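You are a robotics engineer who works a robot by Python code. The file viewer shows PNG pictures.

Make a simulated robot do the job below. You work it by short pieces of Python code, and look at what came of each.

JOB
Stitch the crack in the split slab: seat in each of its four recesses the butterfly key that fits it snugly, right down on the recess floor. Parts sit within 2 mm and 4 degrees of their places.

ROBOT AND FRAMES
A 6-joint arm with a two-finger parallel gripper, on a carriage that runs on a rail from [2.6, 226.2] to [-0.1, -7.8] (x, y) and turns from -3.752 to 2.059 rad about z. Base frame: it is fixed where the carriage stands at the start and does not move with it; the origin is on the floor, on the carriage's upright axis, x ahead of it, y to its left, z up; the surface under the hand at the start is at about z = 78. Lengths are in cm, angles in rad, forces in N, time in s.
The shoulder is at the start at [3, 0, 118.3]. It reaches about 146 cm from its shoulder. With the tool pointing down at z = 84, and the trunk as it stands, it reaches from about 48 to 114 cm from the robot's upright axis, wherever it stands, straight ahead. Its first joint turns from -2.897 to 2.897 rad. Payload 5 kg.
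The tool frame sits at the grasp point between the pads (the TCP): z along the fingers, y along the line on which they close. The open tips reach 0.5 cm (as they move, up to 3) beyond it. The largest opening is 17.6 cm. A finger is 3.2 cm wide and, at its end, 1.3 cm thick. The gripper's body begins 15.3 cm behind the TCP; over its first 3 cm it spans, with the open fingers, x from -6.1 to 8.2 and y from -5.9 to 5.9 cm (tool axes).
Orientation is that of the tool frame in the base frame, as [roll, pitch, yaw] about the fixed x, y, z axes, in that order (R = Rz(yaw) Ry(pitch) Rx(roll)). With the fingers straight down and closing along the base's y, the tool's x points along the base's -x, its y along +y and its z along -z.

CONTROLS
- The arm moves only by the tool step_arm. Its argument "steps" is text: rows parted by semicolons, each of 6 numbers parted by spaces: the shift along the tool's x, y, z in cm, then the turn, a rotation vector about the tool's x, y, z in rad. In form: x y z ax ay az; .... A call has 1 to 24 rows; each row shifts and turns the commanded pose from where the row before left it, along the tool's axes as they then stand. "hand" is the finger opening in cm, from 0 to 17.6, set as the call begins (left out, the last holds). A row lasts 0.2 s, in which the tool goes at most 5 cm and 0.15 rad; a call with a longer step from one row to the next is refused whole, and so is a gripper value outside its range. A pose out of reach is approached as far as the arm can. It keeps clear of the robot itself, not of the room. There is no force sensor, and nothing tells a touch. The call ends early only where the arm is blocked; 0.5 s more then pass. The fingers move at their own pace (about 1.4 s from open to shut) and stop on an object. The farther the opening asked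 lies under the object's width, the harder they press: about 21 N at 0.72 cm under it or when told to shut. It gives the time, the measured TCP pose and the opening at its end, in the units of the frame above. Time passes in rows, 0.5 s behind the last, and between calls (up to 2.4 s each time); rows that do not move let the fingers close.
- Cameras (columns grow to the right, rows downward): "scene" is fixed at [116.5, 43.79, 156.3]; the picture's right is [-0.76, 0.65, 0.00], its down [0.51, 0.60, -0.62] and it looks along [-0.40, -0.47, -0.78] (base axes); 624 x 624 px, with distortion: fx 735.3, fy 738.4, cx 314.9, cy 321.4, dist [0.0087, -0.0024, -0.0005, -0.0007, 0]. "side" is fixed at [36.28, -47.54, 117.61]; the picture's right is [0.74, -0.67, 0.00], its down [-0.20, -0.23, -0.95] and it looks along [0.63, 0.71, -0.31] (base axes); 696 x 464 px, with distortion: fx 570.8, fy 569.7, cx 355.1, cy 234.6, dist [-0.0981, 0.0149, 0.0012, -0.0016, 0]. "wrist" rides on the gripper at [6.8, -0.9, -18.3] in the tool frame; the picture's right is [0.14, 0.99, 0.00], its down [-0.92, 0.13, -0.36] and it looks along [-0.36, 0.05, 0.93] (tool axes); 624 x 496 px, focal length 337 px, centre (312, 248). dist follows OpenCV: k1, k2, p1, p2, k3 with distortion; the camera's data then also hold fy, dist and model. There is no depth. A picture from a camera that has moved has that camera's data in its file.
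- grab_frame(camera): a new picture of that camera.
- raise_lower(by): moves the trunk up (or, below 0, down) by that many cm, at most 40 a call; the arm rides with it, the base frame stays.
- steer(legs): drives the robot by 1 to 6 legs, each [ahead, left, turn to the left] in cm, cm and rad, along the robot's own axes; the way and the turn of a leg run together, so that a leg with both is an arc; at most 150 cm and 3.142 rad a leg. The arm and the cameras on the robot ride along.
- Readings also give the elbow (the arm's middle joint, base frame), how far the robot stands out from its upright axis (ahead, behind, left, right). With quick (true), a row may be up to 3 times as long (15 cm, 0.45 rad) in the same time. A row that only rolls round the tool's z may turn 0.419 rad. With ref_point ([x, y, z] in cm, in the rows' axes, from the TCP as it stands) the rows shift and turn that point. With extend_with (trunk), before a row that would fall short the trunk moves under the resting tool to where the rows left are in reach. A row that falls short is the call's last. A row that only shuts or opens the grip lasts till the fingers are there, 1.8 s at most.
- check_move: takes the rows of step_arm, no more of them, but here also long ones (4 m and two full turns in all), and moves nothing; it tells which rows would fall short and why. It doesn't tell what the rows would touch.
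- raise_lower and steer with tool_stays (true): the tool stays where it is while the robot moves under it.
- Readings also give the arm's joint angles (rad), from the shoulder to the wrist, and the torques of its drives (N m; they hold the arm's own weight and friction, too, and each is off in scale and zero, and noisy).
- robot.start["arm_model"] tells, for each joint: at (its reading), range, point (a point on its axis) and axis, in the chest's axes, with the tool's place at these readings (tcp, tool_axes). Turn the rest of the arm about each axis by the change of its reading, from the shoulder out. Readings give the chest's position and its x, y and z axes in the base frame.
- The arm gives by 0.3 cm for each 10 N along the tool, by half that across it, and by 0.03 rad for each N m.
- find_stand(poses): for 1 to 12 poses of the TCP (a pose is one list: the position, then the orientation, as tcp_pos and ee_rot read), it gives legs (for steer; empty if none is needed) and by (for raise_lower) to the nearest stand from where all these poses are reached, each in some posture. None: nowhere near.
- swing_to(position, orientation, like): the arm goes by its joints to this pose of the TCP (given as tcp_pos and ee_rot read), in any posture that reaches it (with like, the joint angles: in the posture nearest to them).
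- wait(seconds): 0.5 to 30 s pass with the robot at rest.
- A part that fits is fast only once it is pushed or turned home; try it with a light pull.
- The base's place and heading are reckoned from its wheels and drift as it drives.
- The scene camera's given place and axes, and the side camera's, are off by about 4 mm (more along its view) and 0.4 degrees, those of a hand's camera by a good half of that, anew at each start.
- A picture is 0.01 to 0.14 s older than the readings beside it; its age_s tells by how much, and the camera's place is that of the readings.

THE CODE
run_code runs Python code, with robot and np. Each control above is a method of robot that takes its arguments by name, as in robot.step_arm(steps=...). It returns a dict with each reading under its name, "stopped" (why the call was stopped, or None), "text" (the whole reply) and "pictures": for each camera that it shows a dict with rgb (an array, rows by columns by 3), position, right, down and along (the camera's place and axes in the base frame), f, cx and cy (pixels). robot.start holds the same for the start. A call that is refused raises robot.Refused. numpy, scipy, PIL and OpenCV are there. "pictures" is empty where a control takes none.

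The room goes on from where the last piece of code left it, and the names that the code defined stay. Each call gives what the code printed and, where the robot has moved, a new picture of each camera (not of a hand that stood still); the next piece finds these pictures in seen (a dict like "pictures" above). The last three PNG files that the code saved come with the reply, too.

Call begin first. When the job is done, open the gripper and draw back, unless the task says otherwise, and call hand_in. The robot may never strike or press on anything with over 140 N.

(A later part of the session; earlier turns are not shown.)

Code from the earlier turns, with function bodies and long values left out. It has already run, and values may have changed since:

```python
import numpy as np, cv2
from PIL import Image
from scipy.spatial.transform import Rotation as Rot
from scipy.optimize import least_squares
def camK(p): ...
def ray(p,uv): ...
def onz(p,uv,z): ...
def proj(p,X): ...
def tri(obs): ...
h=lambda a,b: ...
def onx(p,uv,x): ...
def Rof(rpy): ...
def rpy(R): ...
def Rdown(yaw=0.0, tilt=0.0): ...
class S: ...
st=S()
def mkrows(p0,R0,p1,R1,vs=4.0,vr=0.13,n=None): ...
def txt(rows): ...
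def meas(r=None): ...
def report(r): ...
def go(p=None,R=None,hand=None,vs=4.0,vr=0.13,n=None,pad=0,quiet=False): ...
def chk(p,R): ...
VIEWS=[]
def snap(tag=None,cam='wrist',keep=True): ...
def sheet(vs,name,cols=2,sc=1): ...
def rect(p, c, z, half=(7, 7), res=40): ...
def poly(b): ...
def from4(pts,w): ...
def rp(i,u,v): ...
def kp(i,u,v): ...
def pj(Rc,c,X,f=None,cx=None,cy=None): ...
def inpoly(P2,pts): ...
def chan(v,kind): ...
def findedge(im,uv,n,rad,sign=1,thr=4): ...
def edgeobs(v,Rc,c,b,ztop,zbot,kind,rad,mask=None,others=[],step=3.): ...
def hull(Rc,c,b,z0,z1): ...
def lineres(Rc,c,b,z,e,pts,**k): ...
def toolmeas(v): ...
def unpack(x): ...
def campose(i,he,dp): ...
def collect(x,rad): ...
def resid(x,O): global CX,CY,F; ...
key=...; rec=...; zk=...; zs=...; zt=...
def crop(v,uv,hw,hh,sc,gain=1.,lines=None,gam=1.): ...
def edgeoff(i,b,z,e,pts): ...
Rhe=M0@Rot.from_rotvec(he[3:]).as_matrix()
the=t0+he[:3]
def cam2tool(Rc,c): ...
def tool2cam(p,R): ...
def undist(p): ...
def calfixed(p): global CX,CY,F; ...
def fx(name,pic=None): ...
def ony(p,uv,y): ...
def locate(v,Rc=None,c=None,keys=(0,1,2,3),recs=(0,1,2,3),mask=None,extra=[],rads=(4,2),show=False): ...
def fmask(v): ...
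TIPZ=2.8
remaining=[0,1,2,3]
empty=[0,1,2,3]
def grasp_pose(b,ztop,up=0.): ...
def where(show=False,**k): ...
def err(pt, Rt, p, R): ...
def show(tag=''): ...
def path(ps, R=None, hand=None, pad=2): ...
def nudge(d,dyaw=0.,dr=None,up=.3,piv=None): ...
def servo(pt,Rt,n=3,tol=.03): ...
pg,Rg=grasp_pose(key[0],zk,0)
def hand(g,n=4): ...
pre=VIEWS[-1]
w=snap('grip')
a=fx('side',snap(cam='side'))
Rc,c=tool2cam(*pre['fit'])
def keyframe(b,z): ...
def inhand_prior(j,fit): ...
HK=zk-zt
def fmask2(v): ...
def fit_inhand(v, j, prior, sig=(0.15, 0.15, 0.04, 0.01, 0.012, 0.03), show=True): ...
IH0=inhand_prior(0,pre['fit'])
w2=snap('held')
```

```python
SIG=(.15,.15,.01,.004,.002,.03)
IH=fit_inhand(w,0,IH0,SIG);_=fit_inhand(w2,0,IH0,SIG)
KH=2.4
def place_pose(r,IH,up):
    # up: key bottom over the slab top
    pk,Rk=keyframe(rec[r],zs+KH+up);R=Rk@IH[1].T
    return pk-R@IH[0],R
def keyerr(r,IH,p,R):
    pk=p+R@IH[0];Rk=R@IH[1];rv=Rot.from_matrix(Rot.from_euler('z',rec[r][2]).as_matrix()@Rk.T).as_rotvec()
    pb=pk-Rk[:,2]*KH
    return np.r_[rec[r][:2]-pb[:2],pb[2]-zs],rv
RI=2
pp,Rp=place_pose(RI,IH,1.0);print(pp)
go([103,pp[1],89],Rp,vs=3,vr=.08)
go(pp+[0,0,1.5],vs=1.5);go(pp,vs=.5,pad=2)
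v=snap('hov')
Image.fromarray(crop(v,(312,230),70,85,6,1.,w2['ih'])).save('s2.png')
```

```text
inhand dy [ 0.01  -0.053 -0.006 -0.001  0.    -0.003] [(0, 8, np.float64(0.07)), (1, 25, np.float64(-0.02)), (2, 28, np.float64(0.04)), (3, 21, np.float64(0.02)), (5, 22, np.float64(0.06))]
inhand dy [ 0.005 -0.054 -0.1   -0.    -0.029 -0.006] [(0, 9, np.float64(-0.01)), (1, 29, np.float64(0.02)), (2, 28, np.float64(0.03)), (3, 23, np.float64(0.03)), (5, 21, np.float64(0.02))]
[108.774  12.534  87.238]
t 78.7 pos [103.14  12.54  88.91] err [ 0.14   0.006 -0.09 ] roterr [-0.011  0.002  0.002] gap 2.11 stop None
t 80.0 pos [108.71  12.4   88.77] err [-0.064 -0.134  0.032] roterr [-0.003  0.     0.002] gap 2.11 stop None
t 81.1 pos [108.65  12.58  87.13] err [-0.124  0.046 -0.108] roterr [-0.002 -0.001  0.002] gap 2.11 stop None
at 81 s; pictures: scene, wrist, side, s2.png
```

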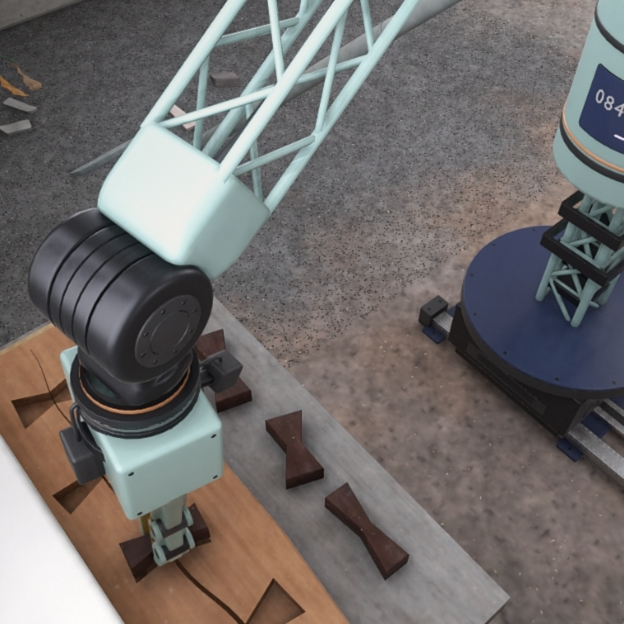

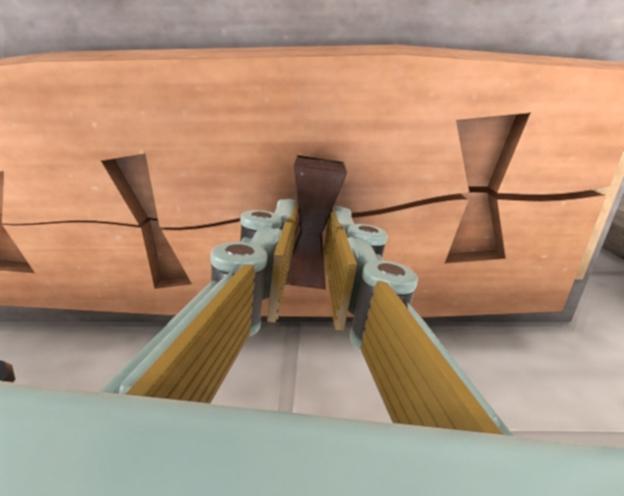

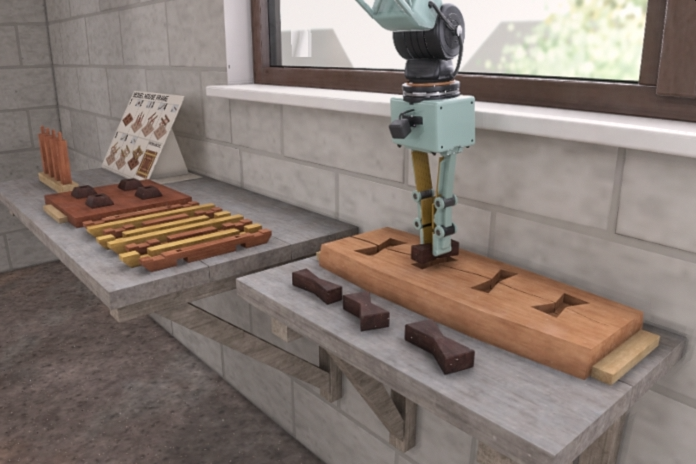

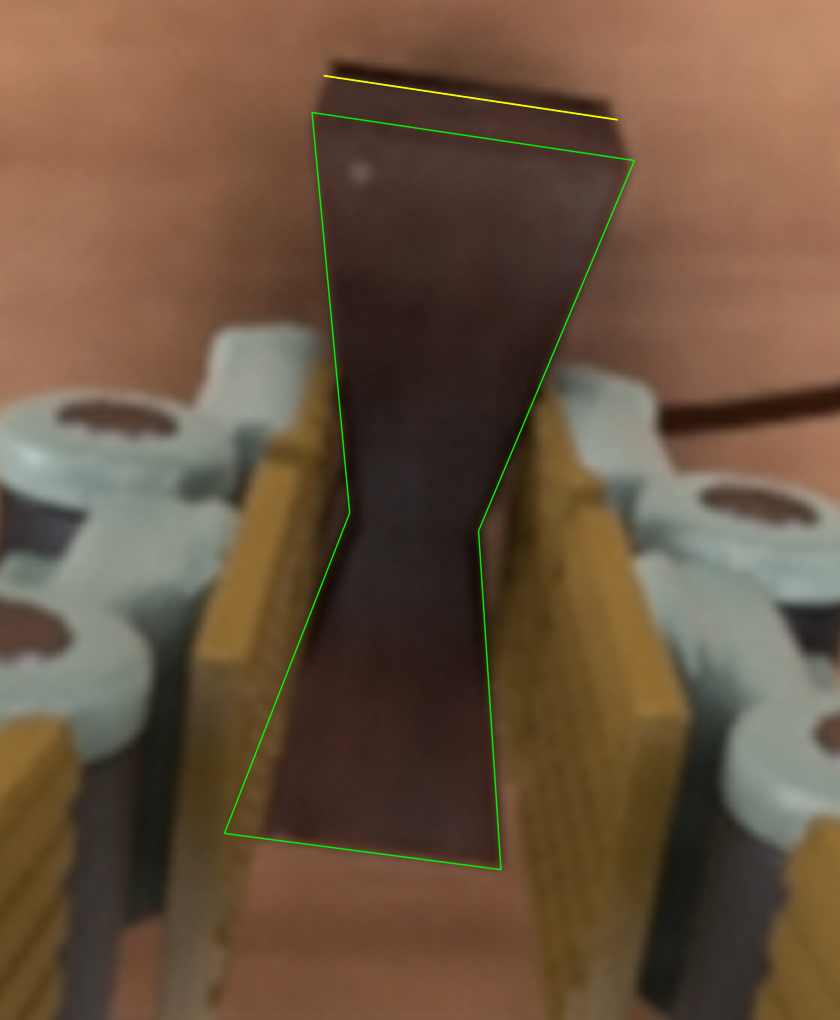

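```python
def rob(r): return np.sign(r)*np.sqrt(np.log1p(r*r))
SEATED={}   # recess -> top z of the key in it
def locate(v,keys=(0,1,2,3),recs=(0,1,2,3),mask=None,rads=(4,2),show=False):
    p,R=toolmeas(v);y=np.zeros(6)
    def cam(y): return tool2cam(p+y[:3],Rot.from_rotvec(y[3:]).as_matrix()@R)
    for rad in rads:
        Rc,c=cam(y);OO=[]
        for j in recs:
            for e,bot,pts in edgeobs(v,Rc,c,rec[j],zs,zs,'r',rad,mask=mask,step=2.): OO.append((rec[j],zs,e,pts))
        for j,(b,z) in SEATED.items():
            for e,bot,pts in edgeobs(v,Rc,c,b,z,zs,'k',rad,mask=mask,step=2.): OO.append((b,zs if bot else z,e,pts))
        for j in keys:
            oth=[hull(Rc,c,key[k],zk,zt) for k in keys if k!=j]
            for e,bot,pts in edgeobs(v,Rc,c,key[j],zk,zt,'k',rad,others=oth,mask=mask,step=2.): OO.append((key[j],zt if bot else zk,e,pts))
        def rs(y):
            Rc,c=cam(y)
            return np.r_[rob(np.concatenate([lineres(Rc,c,b,z,e,pts) for b,z,e,pts in OO])/.4)*.6,y[:3]/.05,y[3:]/.001]
        so=least_squares(rs,y,x_scale=[.05]*3+[.001]*3);y=so.x
    cov=np.linalg.inv(so.jac.T@so.jac)
    if show: print('loc n',len(so.fun)-6,'med',np.round(np.median(abs(so.fun[:-6]))*.4/.6,3),'dy',y,'sd',np.sqrt(np.diag(cov))[:3])
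    return p+y[:3],Rot.from_rotvec(y[3:]).as_matrix()@R
def fit_inhand(v,j,prior,sig=SIG,show=True):
    tk,Rk=prior;b=np.r_[0,0,0,key[j,3:]];y=np.zeros(6);m=fmask2(v)
    def pose(y): return tk+Rk@y[:3],Rk@Rot.from_rotvec(y[3:]).as_matrix()
    def cam(y):
        t,R=pose(y);return R.T@Rhe,R.T@(the-t)
    for rad in(4,2,2):
        Rc,c=cam(y);OO=edgeobs(v,Rc,c,b,0,-HK,'k',rad,mask=m,step=1.5)
        def rs(y):
            Rc,c=cam(y)
            return np.r_[.6*rob(np.concatenate([lineres(Rc,c,b,-HK if bot else 0,e,pts) for e,bot,pts in OO])/.4),y/np.array(sig)]
        so=least_squares(rs,y,x_scale=np.array(sig));y=so.x
    Rc,c=cam(y)
    if show: print('inhand dy',y,[(e,len(pts),float(np.round(np.median(lineres(Rc,c,b,-HK if bot else 0,e,pts)),2))) for e,bot,pts in OO])
    v['ih']=[(pj(Rc,c,np.c_[poly(b),np.zeros(6)]),(0,255,0)),(pj(Rc,c,np.c_[poly(b),np.full(6,-HK)])[2:4],(255,255,0))]
    return pose(y)
pre['fit']=locate(pre,mask=fmask(pre),show=True);IH0=inhand_prior(0,pre['fit']);print(IH0)
fit_inhand(pre,0,IH0);IH=fit_inhand(w,0,IH0);fit_inhand(w2,0,IH0)
empty.remove(RI)
def kservo(up,n=3,tol=.025):
    for i in range(n+1):
        p,R=where(show=(i==0));e,rv=keyerr(RI,IH,p,R);print('  key err xy, height',e,'mrad',rv*1000)
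        if i==n or (abs(e[:2]).max()<tol and abs(e[2]-up)<.1 and abs(rv[2])<.003): break
        nudge(np.r_[e[:2],up-e[2]],rv[2],piv=IH[0]-IH[1][:,2]*KH)
    return p,R
kservo(1.0,1)
go(st.p-[0,0,.7],vs=.35,pad=2)
kservo(.3)
v=VIEWS[-1]
Image.fromarray(crop(v,(312,230),70,85,6,1.6,[])).save('s2.png')
a=fx('side',snap(cam='side'));Image.fromarray(crop(a,proj(a,[*rec[RI,:2],83])[0],45,35,10,1.3)).save('s1.png')
```

```text
loc n 287 med 0.159 dy [-0.06   0.018 -0.031  0.     0.    -0.001] sd [0.008 0.007 0.017]
(array([-0.016,  0.016,  1.673]), array([[-0.997,  0.   , -0.083],
       [ 0.   ,  1.   , -0.001],
       [ 0.083, -0.001, -0.997]]))
inhand dy [ 0.008  0.    -0.002 -0.     0.001  0.001] [(0, 26, 0.11), (1, 34, -0.29), (2, 28, 0.01), (3, 30, -0.63), (4, 29, 0.09), (5, 26, 0.18)]
inhand dy [ 0.012 -0.055 -0.002 -0.     0.    -0.003] [(0, 8, 0.08), (1, 25, -0.02), (2, 28, 0.04), (3, 21, 0.02), (5, 22, 0.07)]
inhand dy [ 0.022 -0.072 -0.003 -0.    -0.001 -0.005] [(0, 8, -0.07), (1, 30, 0.23), (2, 28, 0.11), (3, 22, 0.66), (5, 21, 0.04)]
loc n 388 med 0.079 dy [ 0.041 -0.057  0.08  -0.    -0.     0.001] sd [0.007 0.008 0.006]
  key err xy, height [ 0.084 -0.009  0.939] mrad [ 1.597  1.704 -3.285]
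  key err xy, height [-0.063 -0.017  1.022] mrad [1.206 2.196 5.361]
t 83.0 pos [108.79  12.49  86.52] err [-0.068 -0.036 -0.079] roterr [-0.001 -0.002 -0.002] gap 2.11 stop None
loc n 391 med 0.086 dy [-0.041 -0.004  0.004 -0.     0.     0.   ] sd [0.006 0.007 0.006]
  key err xy, height [-0.009  0.069  0.259] mrad [1.108 2.635 5.33 ]
  key err xy, height [-0.003 -0.09   0.286] mrad [ 1.922  2.487 -3.374]
  key err xy, height [0.021 0.04  0.279] mrad [ 1.586  2.974 -3.418]
  key err xy, height [0.033 0.026 0.304] mrad [1.072 2.088 5.164]
at 86 s; pictures: scene, wrist, side, s2.png, s1.png
```

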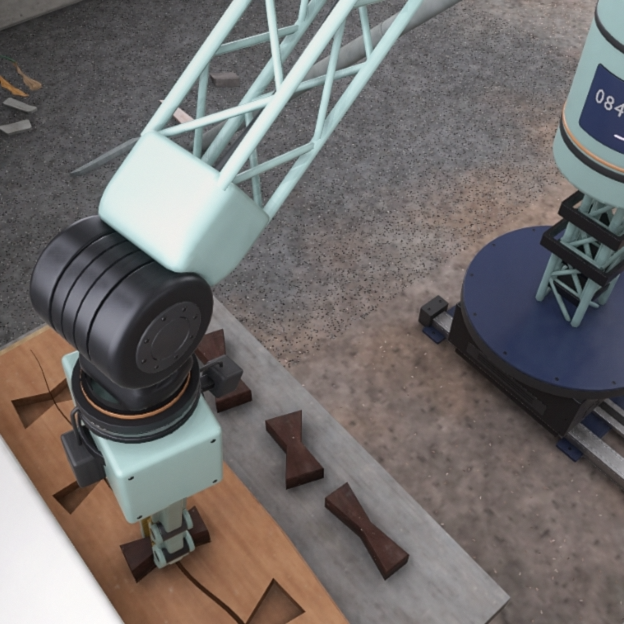

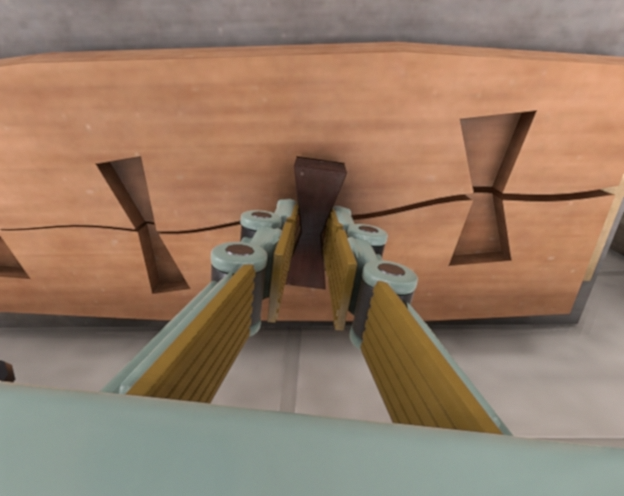

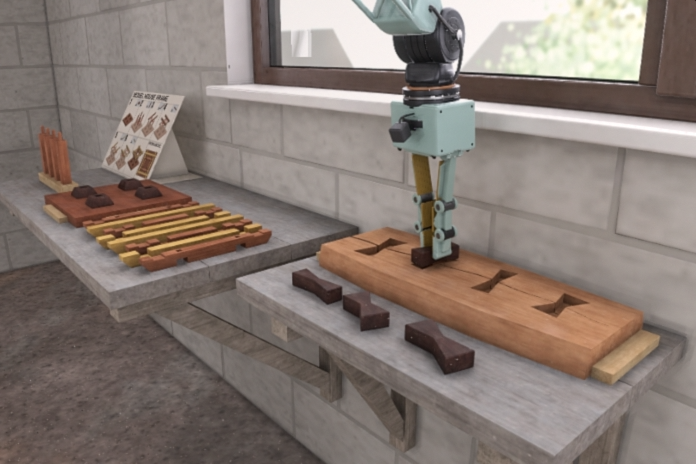

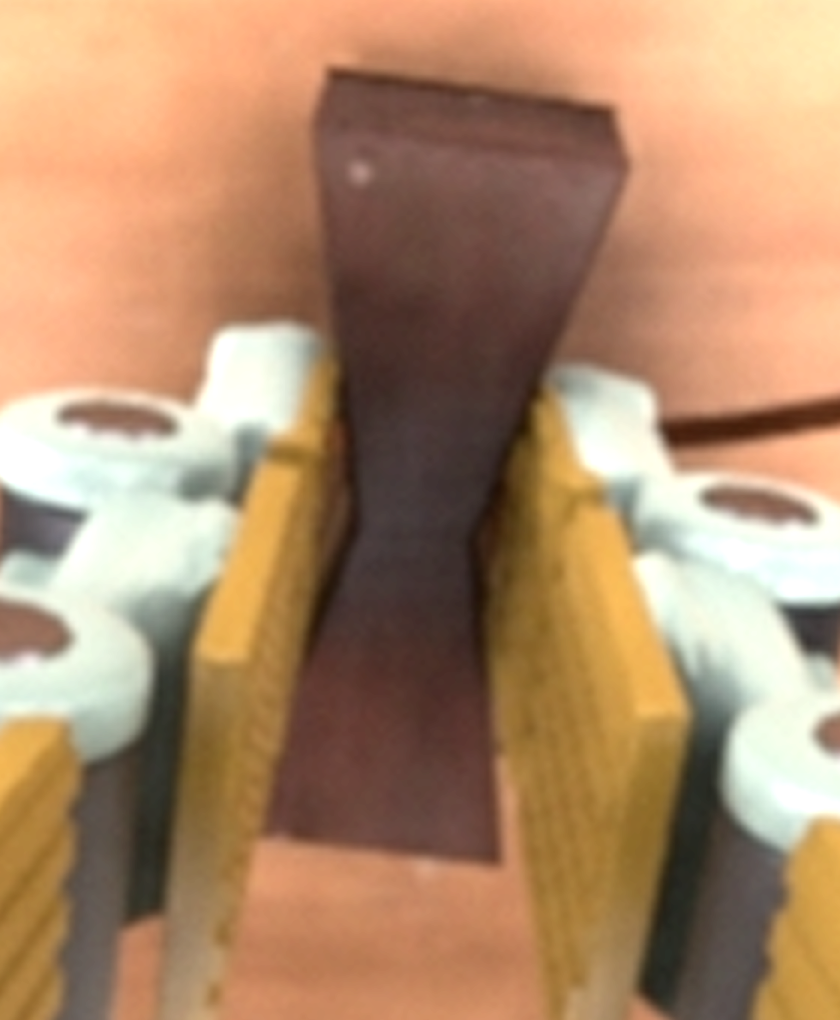

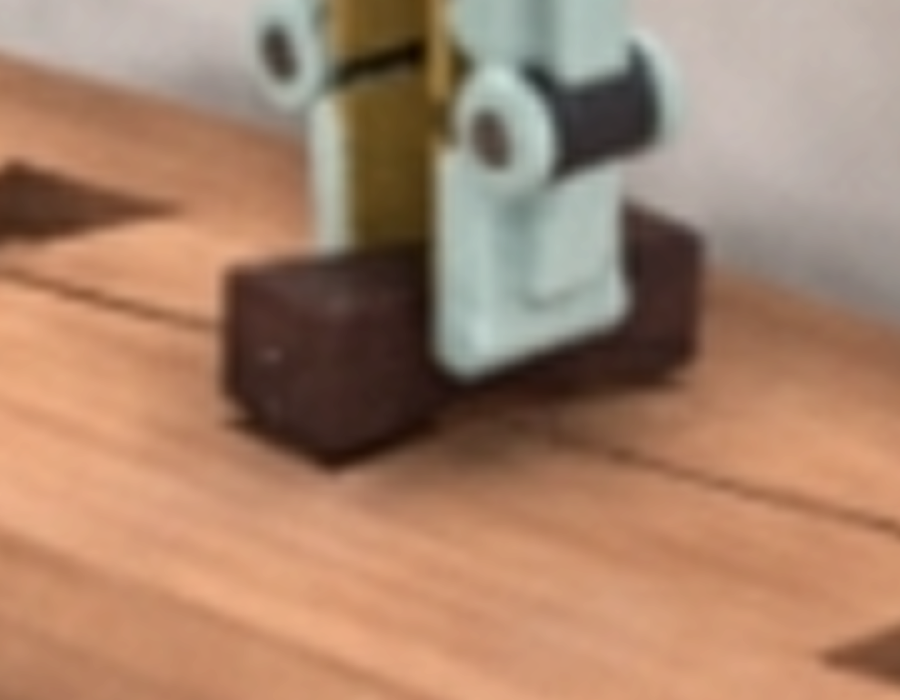

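```python
def nudge(d,dyaw=0.,dr=None,up=.3,piv=None):
    piv=np.array([0,0,TIPZ]) if piv is None else piv
    R=Rot.from_rotvec(np.array([0,0,dyaw]) if dr is None else dr).as_matrix()@st.R
    p=st.p+st.R@piv+d-R@piv
    R2=Rot.from_euler('z',.025).as_matrix()@R
    return path([(p+[0,0,up],R2),(p+[0,0,up],R2),(p+[0,0,up],R),(p,R)])
p,R=kservo(.3,3,tol=.03)
def down(d,ref):
    r=path([st.p-[0,0,d]],pad=2)
    p,R=where();e,rv=keyerr(RI,IH,p,R)
    lag=(p[2]-st.p[2])-ref
    print('key',e,'mrad',rv*1000,'lag %.3f'%lag,'tq',r['joint torques'],'gap',r['finger_gap']);return lag,e
ref=p[2]-st.p[2];print(st.last['joint torques'])
for i in range(4):
    lag,e=down(.25,ref)
    if lag>.15:break
v=VIEWS[-1]
Image.fromarray(crop(v,(312,230),70,85,6,1.6,[])).save('s2.png')
a=fx('side',snap(cam='side'));Image.fromarray(crop(a,proj(a,[*rec[RI,:2],83])[0],45,35,10,1.3)).save('s1.png')
```

```text
loc n 390 med 0.096 dy [-0.051 -0.004 -0.046 -0.     0.    -0.001] sd [0.007 0.007 0.006]
  key err xy, height [0.034 0.026 0.304] mrad [1.078 2.071 5.157]
  key err xy, height [-0.113 -0.034  0.323] mrad [ 1.662  1.397 -0.411]
  key err xy, height [0.165 0.009 0.278] mrad [ 0.809  0.692 -0.448]
  key err xy, height [-0.112 -0.044  0.292] mrad [ 1.957 -0.199 -1.084]
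[0.83, -87.09, 0.78, -20.63, 0.19, -0.61, -0.02]
key [-0.08  -0.048  0.048] mrad [ 1.641  0.641 -0.757] lag 0.006 tq [2.34, -86.91, 1.95, -21.41, 0.09, -1.04, -0.2] gap 2.11
key [-0.072 -0.046 -0.147] mrad [ 1.859  0.342 -0.635] lag 0.061 tq [0.43, -86.93, 2.18, -19.79, 0.07, -0.31, -0.08] gap 2.11
key [-0.069 -0.05  -0.154] mrad [ 0.974 -0.765 -0.161] lag 0.304 tq [1.05, -80.86, 0.1, -18.47, 0.28, -0.71, -0.06] gap 2.11
at 92 s; pictures: scene, wrist, side, s2.png, s1.png
```

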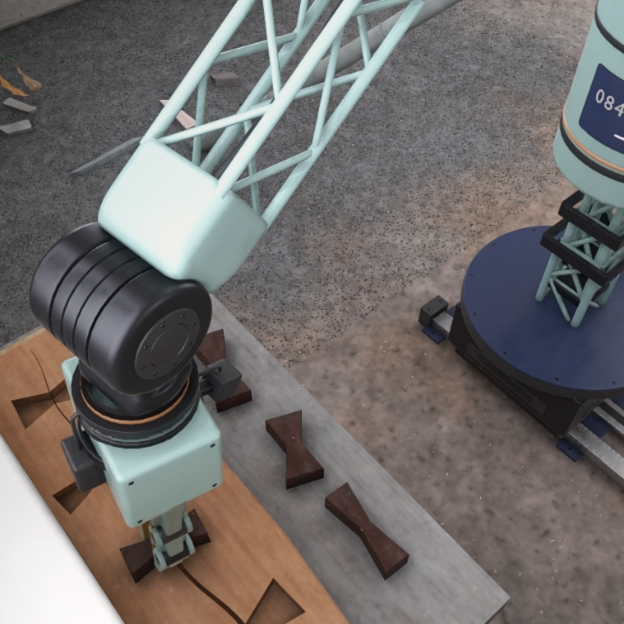

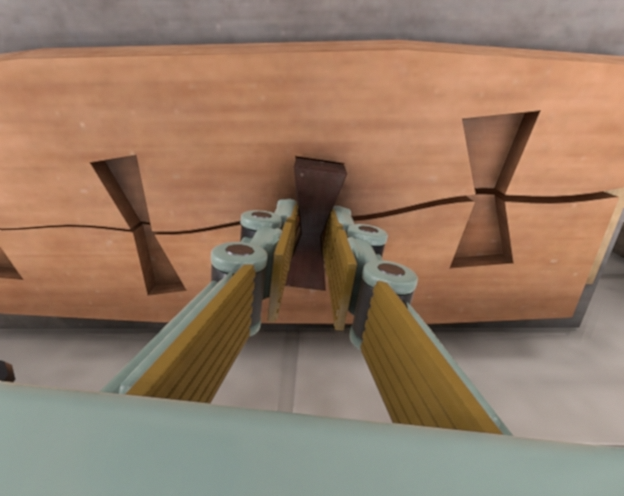

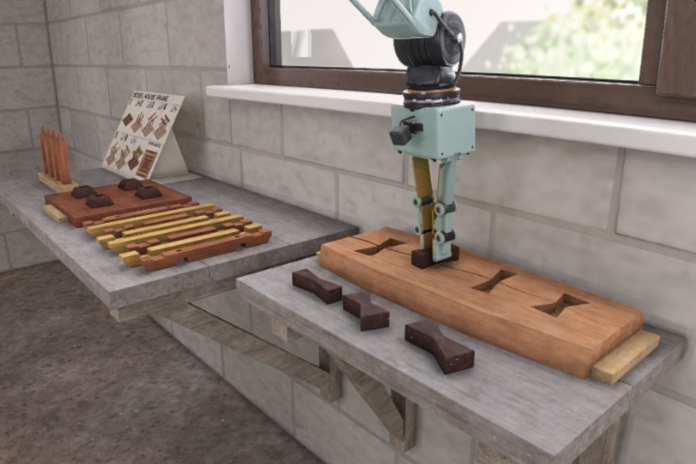

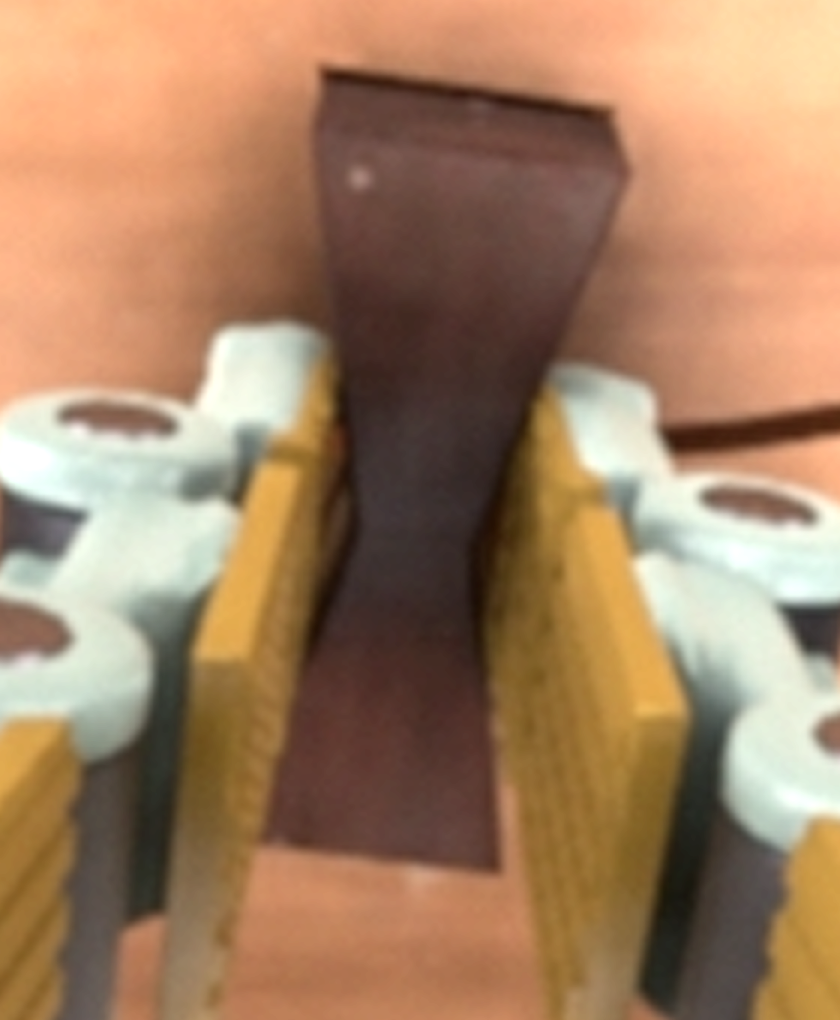

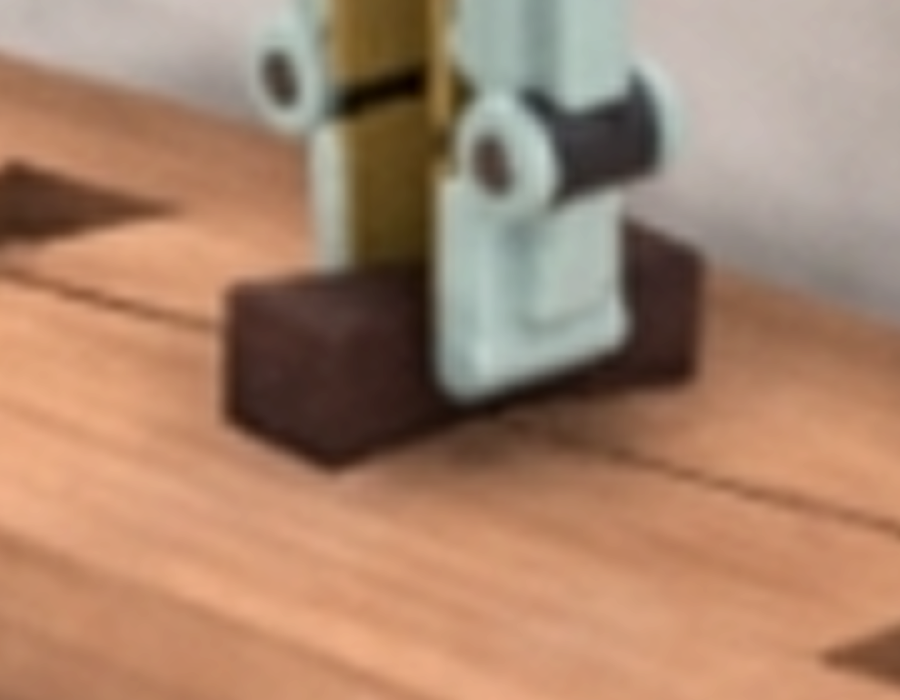

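```python
def mv(d,ref,pad=2):
    r=path([st.p+np.array(d)],pad=pad)
    p,R=where();e,rv=keyerr(RI,IH,p,R)
    lag=(p[2]-st.p[2])-ref
    print('key',e,'mrad',rv*1000,'lag %.3f'%lag,'tq',r['joint torques'],'gap',r['finger_gap']);return lag,e
def look():
    v=VIEWS[-1]
    A=crop(v,(312,230),55,85,5,1.6,[])
    a=fx('side',snap(cam='side'));B=crop(a,proj(a,[*rec[RI,:2],83])[0],45,43,10,1.3)[:850]
    Image.fromarray(np.hstack([A,B])).save('s1.png')
lag,e=mv([-.08,-.05,-.1],ref)
look()
```

```text
key [-0.06  -0.043 -0.173] mrad [-0.931  0.892  0.141] lag 0.385 tq [3.72, -78.33, 1.86, -15.79, -0.03, -0.33, -0.15] gap 2.11
at 93 s; pictures: scene, wrist, side, s1.png
```

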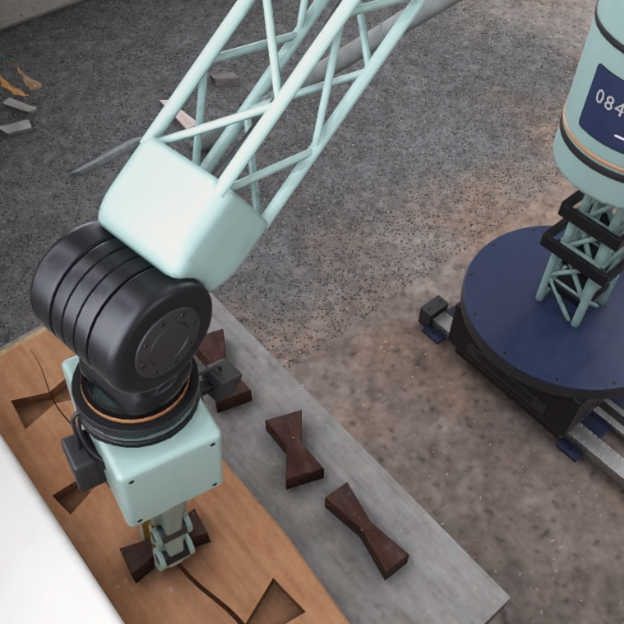

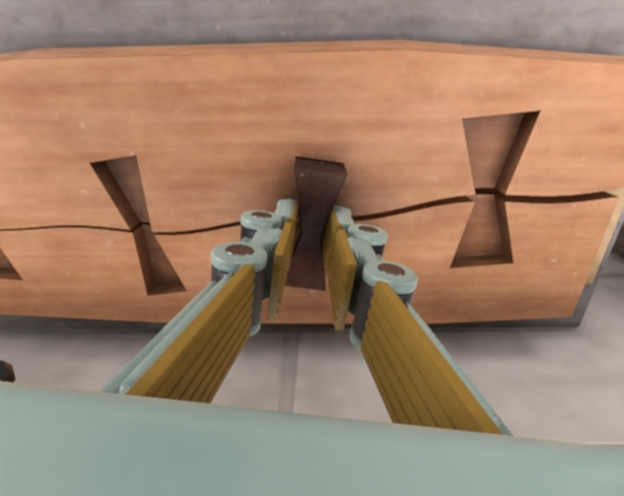

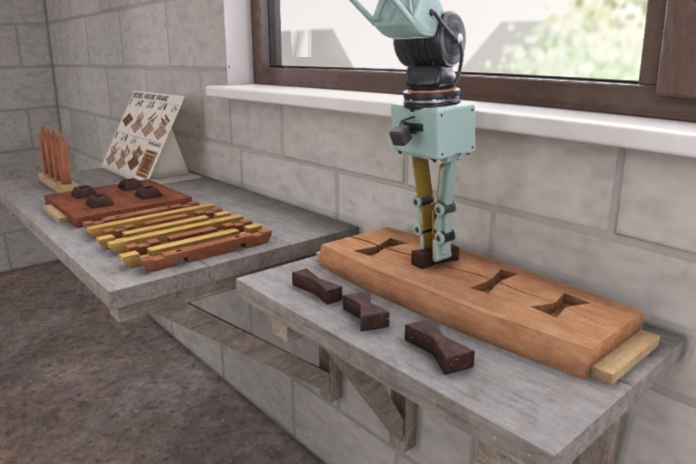

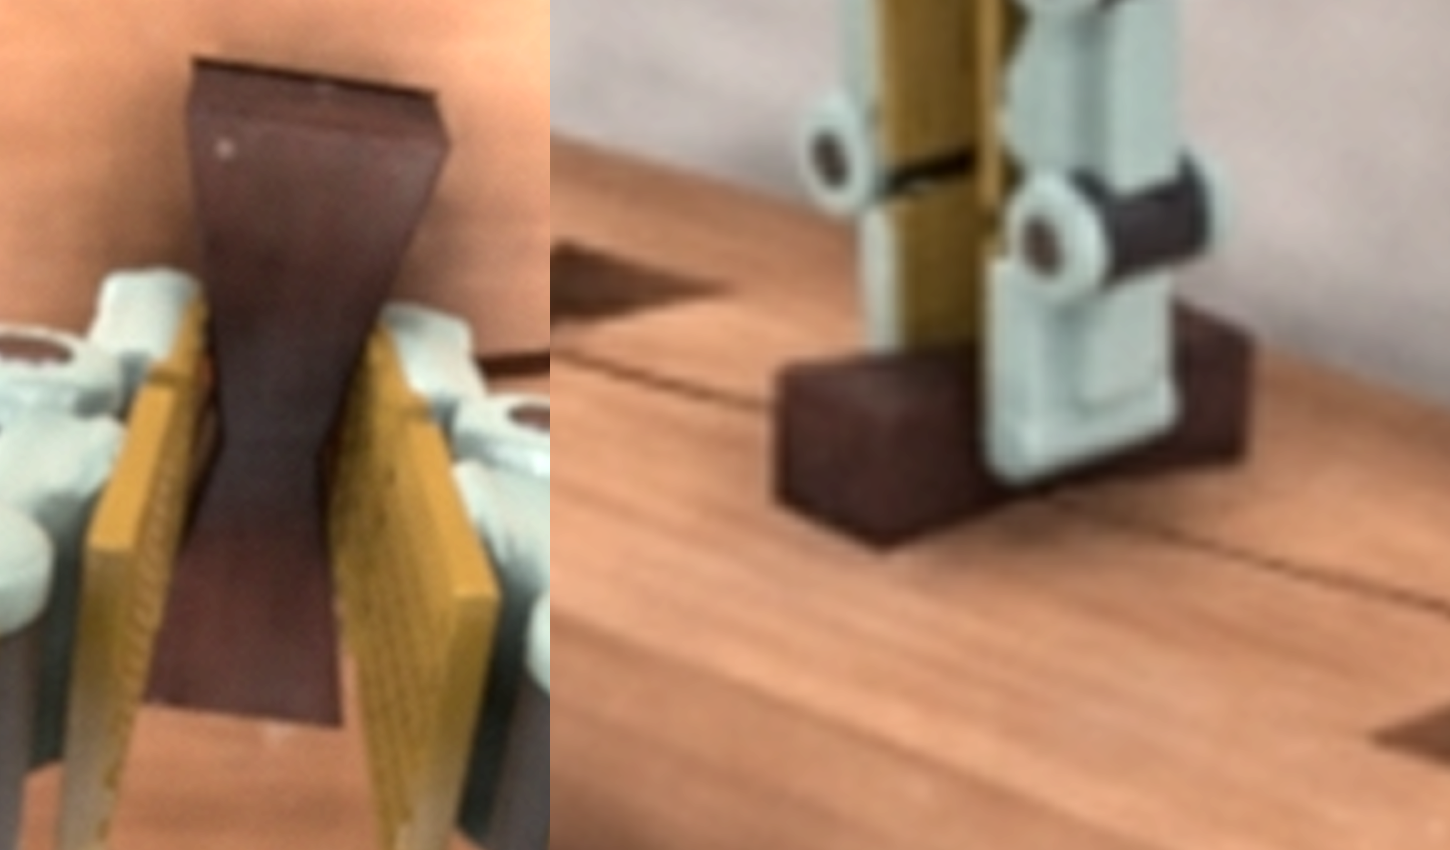

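```python
path([st.p+[0,0,.4],st.p+[0,0,.9]],pad=2)
p,R=where();print(keyerr(RI,IH,p,R))
def track(v0,v1,c,hw=4,hh=4):
    a=v0['rgb'].astype(np.float32).mean(2);b=v1['rgb'].astype(np.float32).mean(2)
    u,v_=int(round(c[0])),int(round(c[1]))
    up=lambda im:cv2.resize(im,None,fx=8,fy=8,interpolation=cv2.INTER_CUBIC)
    T=up(a[v_-hh:v_+hh+1,u-hw:u+hw+1]);S_=up(b[v_-hh-4:v_+hh+5,u-hw-4:u+hw+5])
    m=cv2.matchTemplate(S_,T,cv2.TM_CCOEFF_NORMED);k=np.unravel_index(m.argmax(),m.shape)
    return np.array([k[1]/8-4,k[0]/8-4]),round(float(m.max()),2)
for v in VIEWS[-6:]:
    print(v['cmd'][0],track(w,v,(301.6,173.4),3,3),track(w,v,(323,287),4,4),track(w,v,(345,171),3,3),track(w,v,(285,201),6,5))
Image.fromarray(np.hstack([crop(v,(314,225),35,75,4,1.8) for v in VIEWS[-5:]])).save('s1.png')
```

```text
(array([0.012, 0.057, 0.398]), array([ 0.002, -0.   , -0.001]))
[108.952  12.546  86.671] (array([ 0.   , -0.125]), 0.98) (array([-0.125,  0.   ]), 0.99) (array([-0.5  , -0.875]), 0.99) (array([0.125, 0.   ]), 1.0)
[108.952  12.546  86.421] (array([0.125, 0.125]), 0.96) (array([-0.25 , -0.375]), 0.99) (array([-0.5, -0.5]), 0.99) (array([0., 0.]), 1.0)
[108.952  12.546  86.171] (array([0.  , 0.75]), 0.97) (array([-0.125,  1.375]), 0.99) (array([-0.125,  0.75 ]), 0.99) (array([0.125, 0.   ]), 1.0)
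[108.952  12.546  85.921] (array([0.   , 0.875]), 0.97) (array([-0.125,  1.375]), 0.99) (array([-0.25,  0.5 ]), 1.0) (array([ 0.5  , -0.125]), 1.0)
[108.872  12.496  85.821] (array([0.   , 0.875]), 0.97) (array([-0.25 ,  1.375]), 0.99) (array([-0.125,  0.625]), 0.99) (array([ 0.5  , -0.125]), 1.0)
[108.872  12.496  86.721] (array([0.   , 0.875]), 0.97) (array([-0.375,  1.375]), 0.99) (array([-0.25,  0.5 ]), 0.99) (array([0.125, 0.   ]), 1.0)
at 94 s; pictures: scene, wrist, side, s1.png
```

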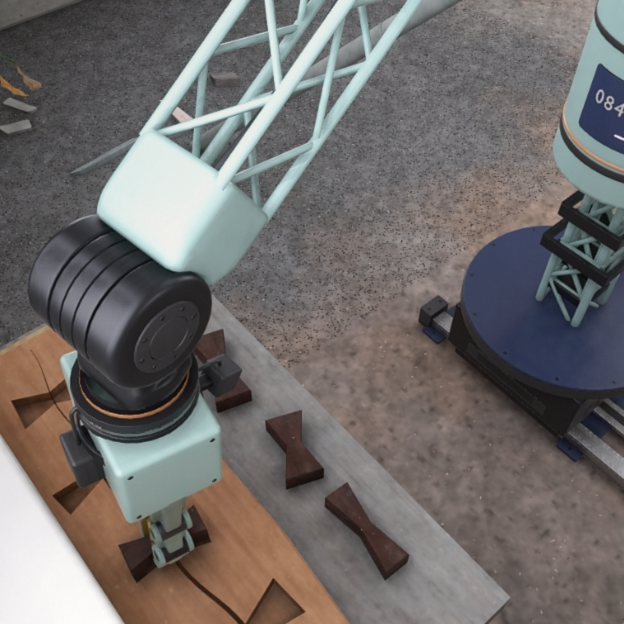

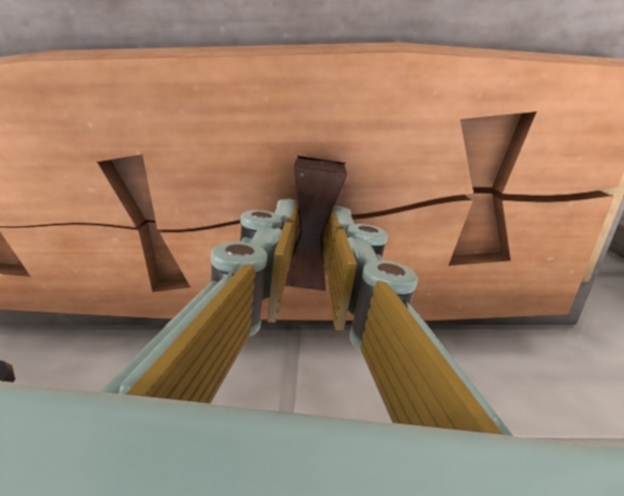

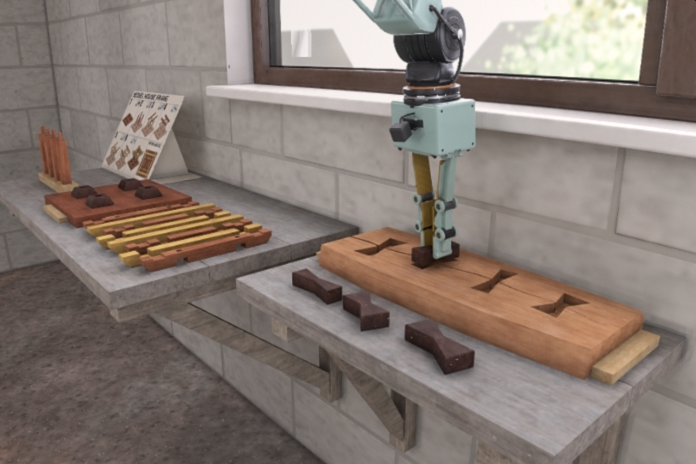

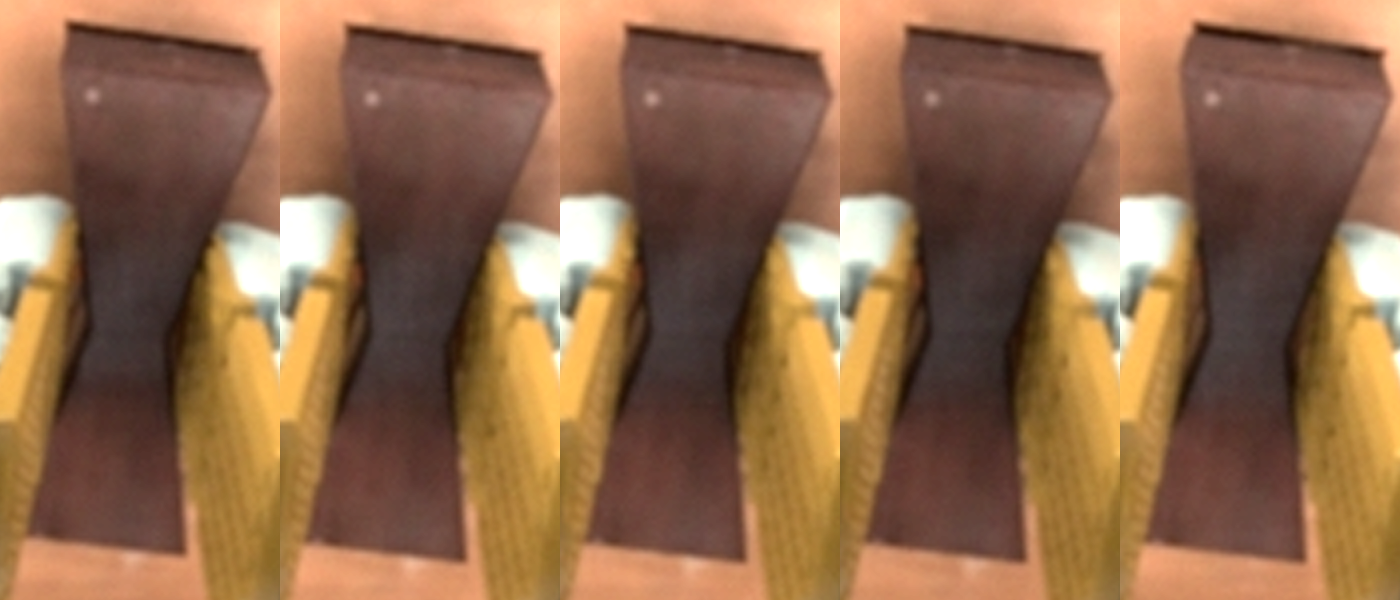

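```python
def nudge(d,dyaw=0.,dr=None,up=.6,piv=None):
    piv=np.array([0,0,TIPZ]) if piv is None else piv
    R=Rot.from_rotvec(np.array([0,0,dyaw]) if dr is None else dr).as_matrix()@st.R
    p=st.p+st.R@piv+d-R@piv
    R2=Rot.from_euler('z',.025).as_matrix()@R
    return path([(p+[0,0,up],R),(p+[0,-.35,up],R2),(p+[0,-.35,up],R2),(p+[0,0,up],R),(p+[0,0,up],R),(p+[0,0,up/2],R),(p,R)])
# clean in-hand picture, over plain wood, away from the recess
p_h,R_h=st.p.copy(),st.R.copy()
go(p_h+[0,0,3],vs=1.5,quiet=True);go(p_h+[-1,6,4],vs=2,pad=2,quiet=True)
w3=snap('held')
IHs=(IH[0]+IH[1][:,2]*.17,IH[1])
for sg in[SIG,(.15,.15,.2,.004,.03,.03)]:
    IHt=fit_inhand(w3,0,IHs,sg)
print(track(w,w3,(301.6,173.4),3,3),track(w,w3,(323,287),4,4))
IH1=fit_inhand(w3,0,IHs)
Image.fromarray(crop(w3,(314,225),45,75,7,1.2,w3['ih'])).save('s1.png')
```

```text
inhand dy [ 0.022 -0.012 -0.008 -0.    -0.    -0.004] [(0, 11, -0.02), (1, 25, 0.36), (2, 29, 0.3), (3, 24, 0.44), (5, 22, 0.36)]
inhand dy [ 0.043  0.    -0.164 -0.    -0.02  -0.003] [(0, 13, 0.03), (1, 25, 0.07), (2, 28, 0.02), (3, 25, 0.02), (5, 21, 0.02)]
(array([0.   , 0.875]), 0.98) (array([-0.125,  1.5  ]), 0.99)
inhand dy [ 0.022 -0.012 -0.008 -0.    -0.    -0.004] [(0, 11, -0.02), (1, 25, 0.36), (2, 29, 0.3), (3, 24, 0.44), (5, 22, 0.36)]
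at 96 s; pictures: scene, wrist, side, s1.png
```

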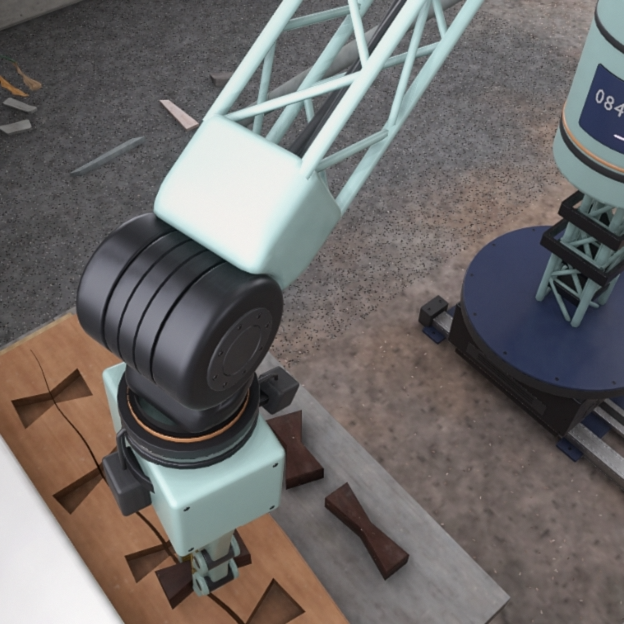

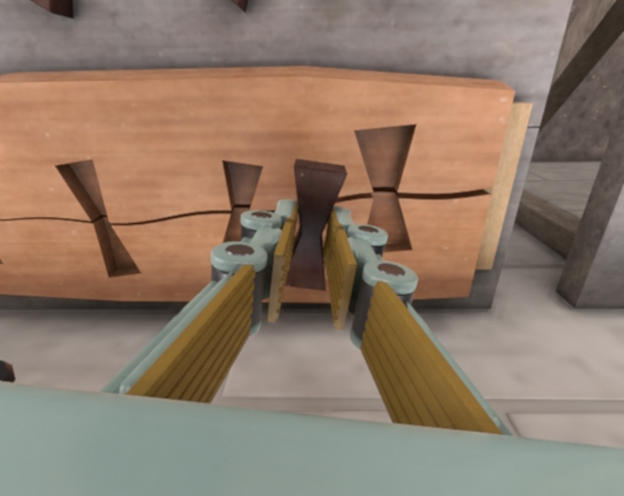

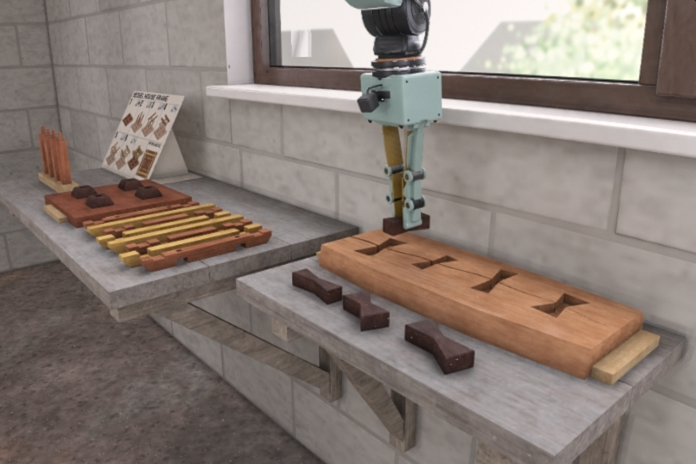

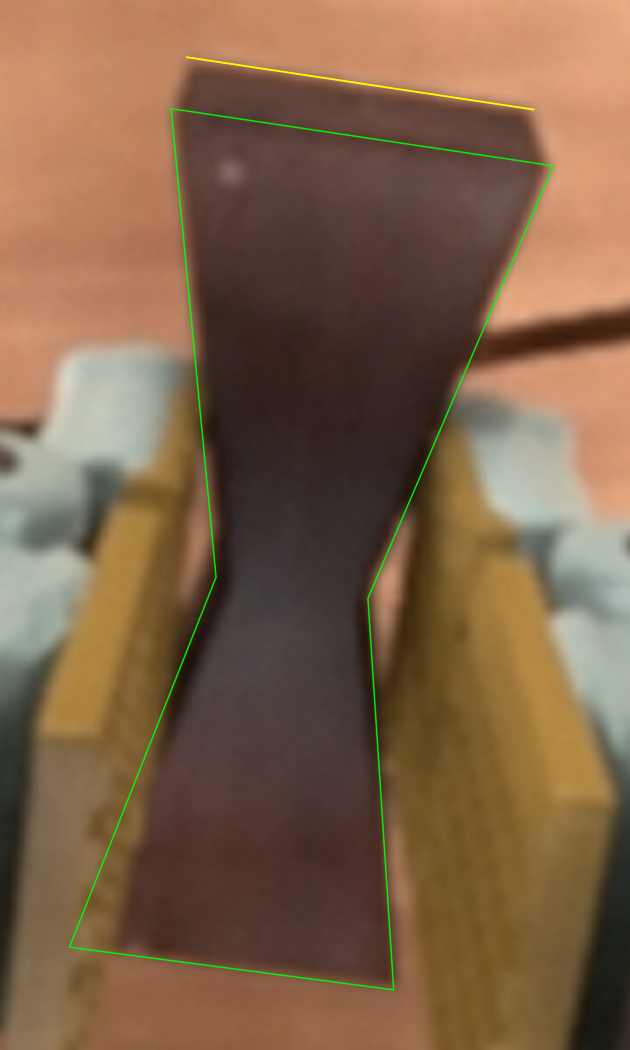

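```python
def fit_inhand(v,j,prior,sig=SIG,show=True):
    tk,Rk=prior;b=np.r_[0,0,0,key[j,3:]];y=np.zeros(7);m=fmask2(v);sig=np.r_[sig,.4]
    def pose(y): return tk+Rk@y[:3],Rk@Rot.from_rotvec(y[3:6]).as_matrix()
    def cam(y):
        t,R=pose(y);return R.T@Rhe,R.T@(the-t)
    for rad in(4,2,2):
        Rc,c=cam(y);OO=edgeobs(v,Rc,c,b,0,-HK,'k',rad,mask=m,step=1.5)
        def rs(y):
            Rc,c=cam(y)
            return np.r_[.6*rob((np.concatenate([lineres(Rc,c,b,-HK if bot else 0,e,pts) for e,bot,pts in OO])-y[6])/.4),y/np.array(sig)]
        so=least_squares(rs,y,x_scale=np.array(sig));y=so.x
    Rc,c=cam(y)
    if show: print('inhand dy',y,[(e,len(pts),float(np.round(np.median(lineres(Rc,c,b,-HK if bot else 0,e,pts))-y[6],2))) for e,bot,pts in OO])
    v['ih']=[(pj(Rc,c,np.c_[poly(b),np.zeros(6)]),(0,255,0)),(pj(Rc,c,np.c_[poly(b),np.full(6,-HK)])[2:4],(255,255,0))]
    return pose(y)
IHa=fit_inhand(w2,0,IH0)
fit_inhand(w3,0,IHa,(.15,.15,.2,.004,.03,.03))
IH=fit_inhand(w3,0,(IHa[0]+IHa[1][:,2]*.17,IHa[1]))
go(p_h+[0,0,3],vs=2,quiet=True);go(p_h,vs=1,quiet=True)
nudge(np.array([0,0,-.3]))
p,R=kservo(.2,5,tol=.015)
look()
```

```text
inhand dy [ 0.014 -0.056  0.002  0.    -0.001 -0.004  0.264] [(0, 8, -0.06), (1, 29, 0.15), (2, 28, -0.05), (3, 22, 0.16), (5, 21, -0.29)]
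inhand dy [ 0.033  0.002  0.052 -0.    -0.014 -0.001  0.122] [(0, 12, -0.02), (1, 26, 0.02), (2, 28, -0.0), (3, 25, 0.01), (5, 21, 0.02)]
inhand dy [ 0.012  0.006 -0.     0.    -0.     0.002  0.368] [(0, 9, -0.07), (1, 25, 0.01), (2, 29, 0.01), (3, 24, 0.04), (5, 23, 0.0)]
loc n 392 med 0.101 dy [-0.014 -0.069 -0.039  0.    -0.    -0.   ] sd [0.006 0.007 0.006]
  key err xy, height [-0.011  0.082  0.348] mrad [0.288 2.042 0.025]
  key err xy, height [-0.011 -0.007  0.117] mrad [-1.666  4.599 -4.742]
  key err xy, height [-0.013 -0.088  0.167] mrad [ 1.809 -0.685 -1.172]
  key err xy, height [-0.014  0.103  0.233] mrad [0.437 1.438 5.445]
  key err xy, height [ 0.004 -0.098  0.223] mrad [ 0.894  4.635 -2.362]
  key err xy, height [ 0.079 -0.014  0.198] mrad [-1.979  4.996 -2.962]
at 110 s; pictures: scene, wrist, side, s1.png
```

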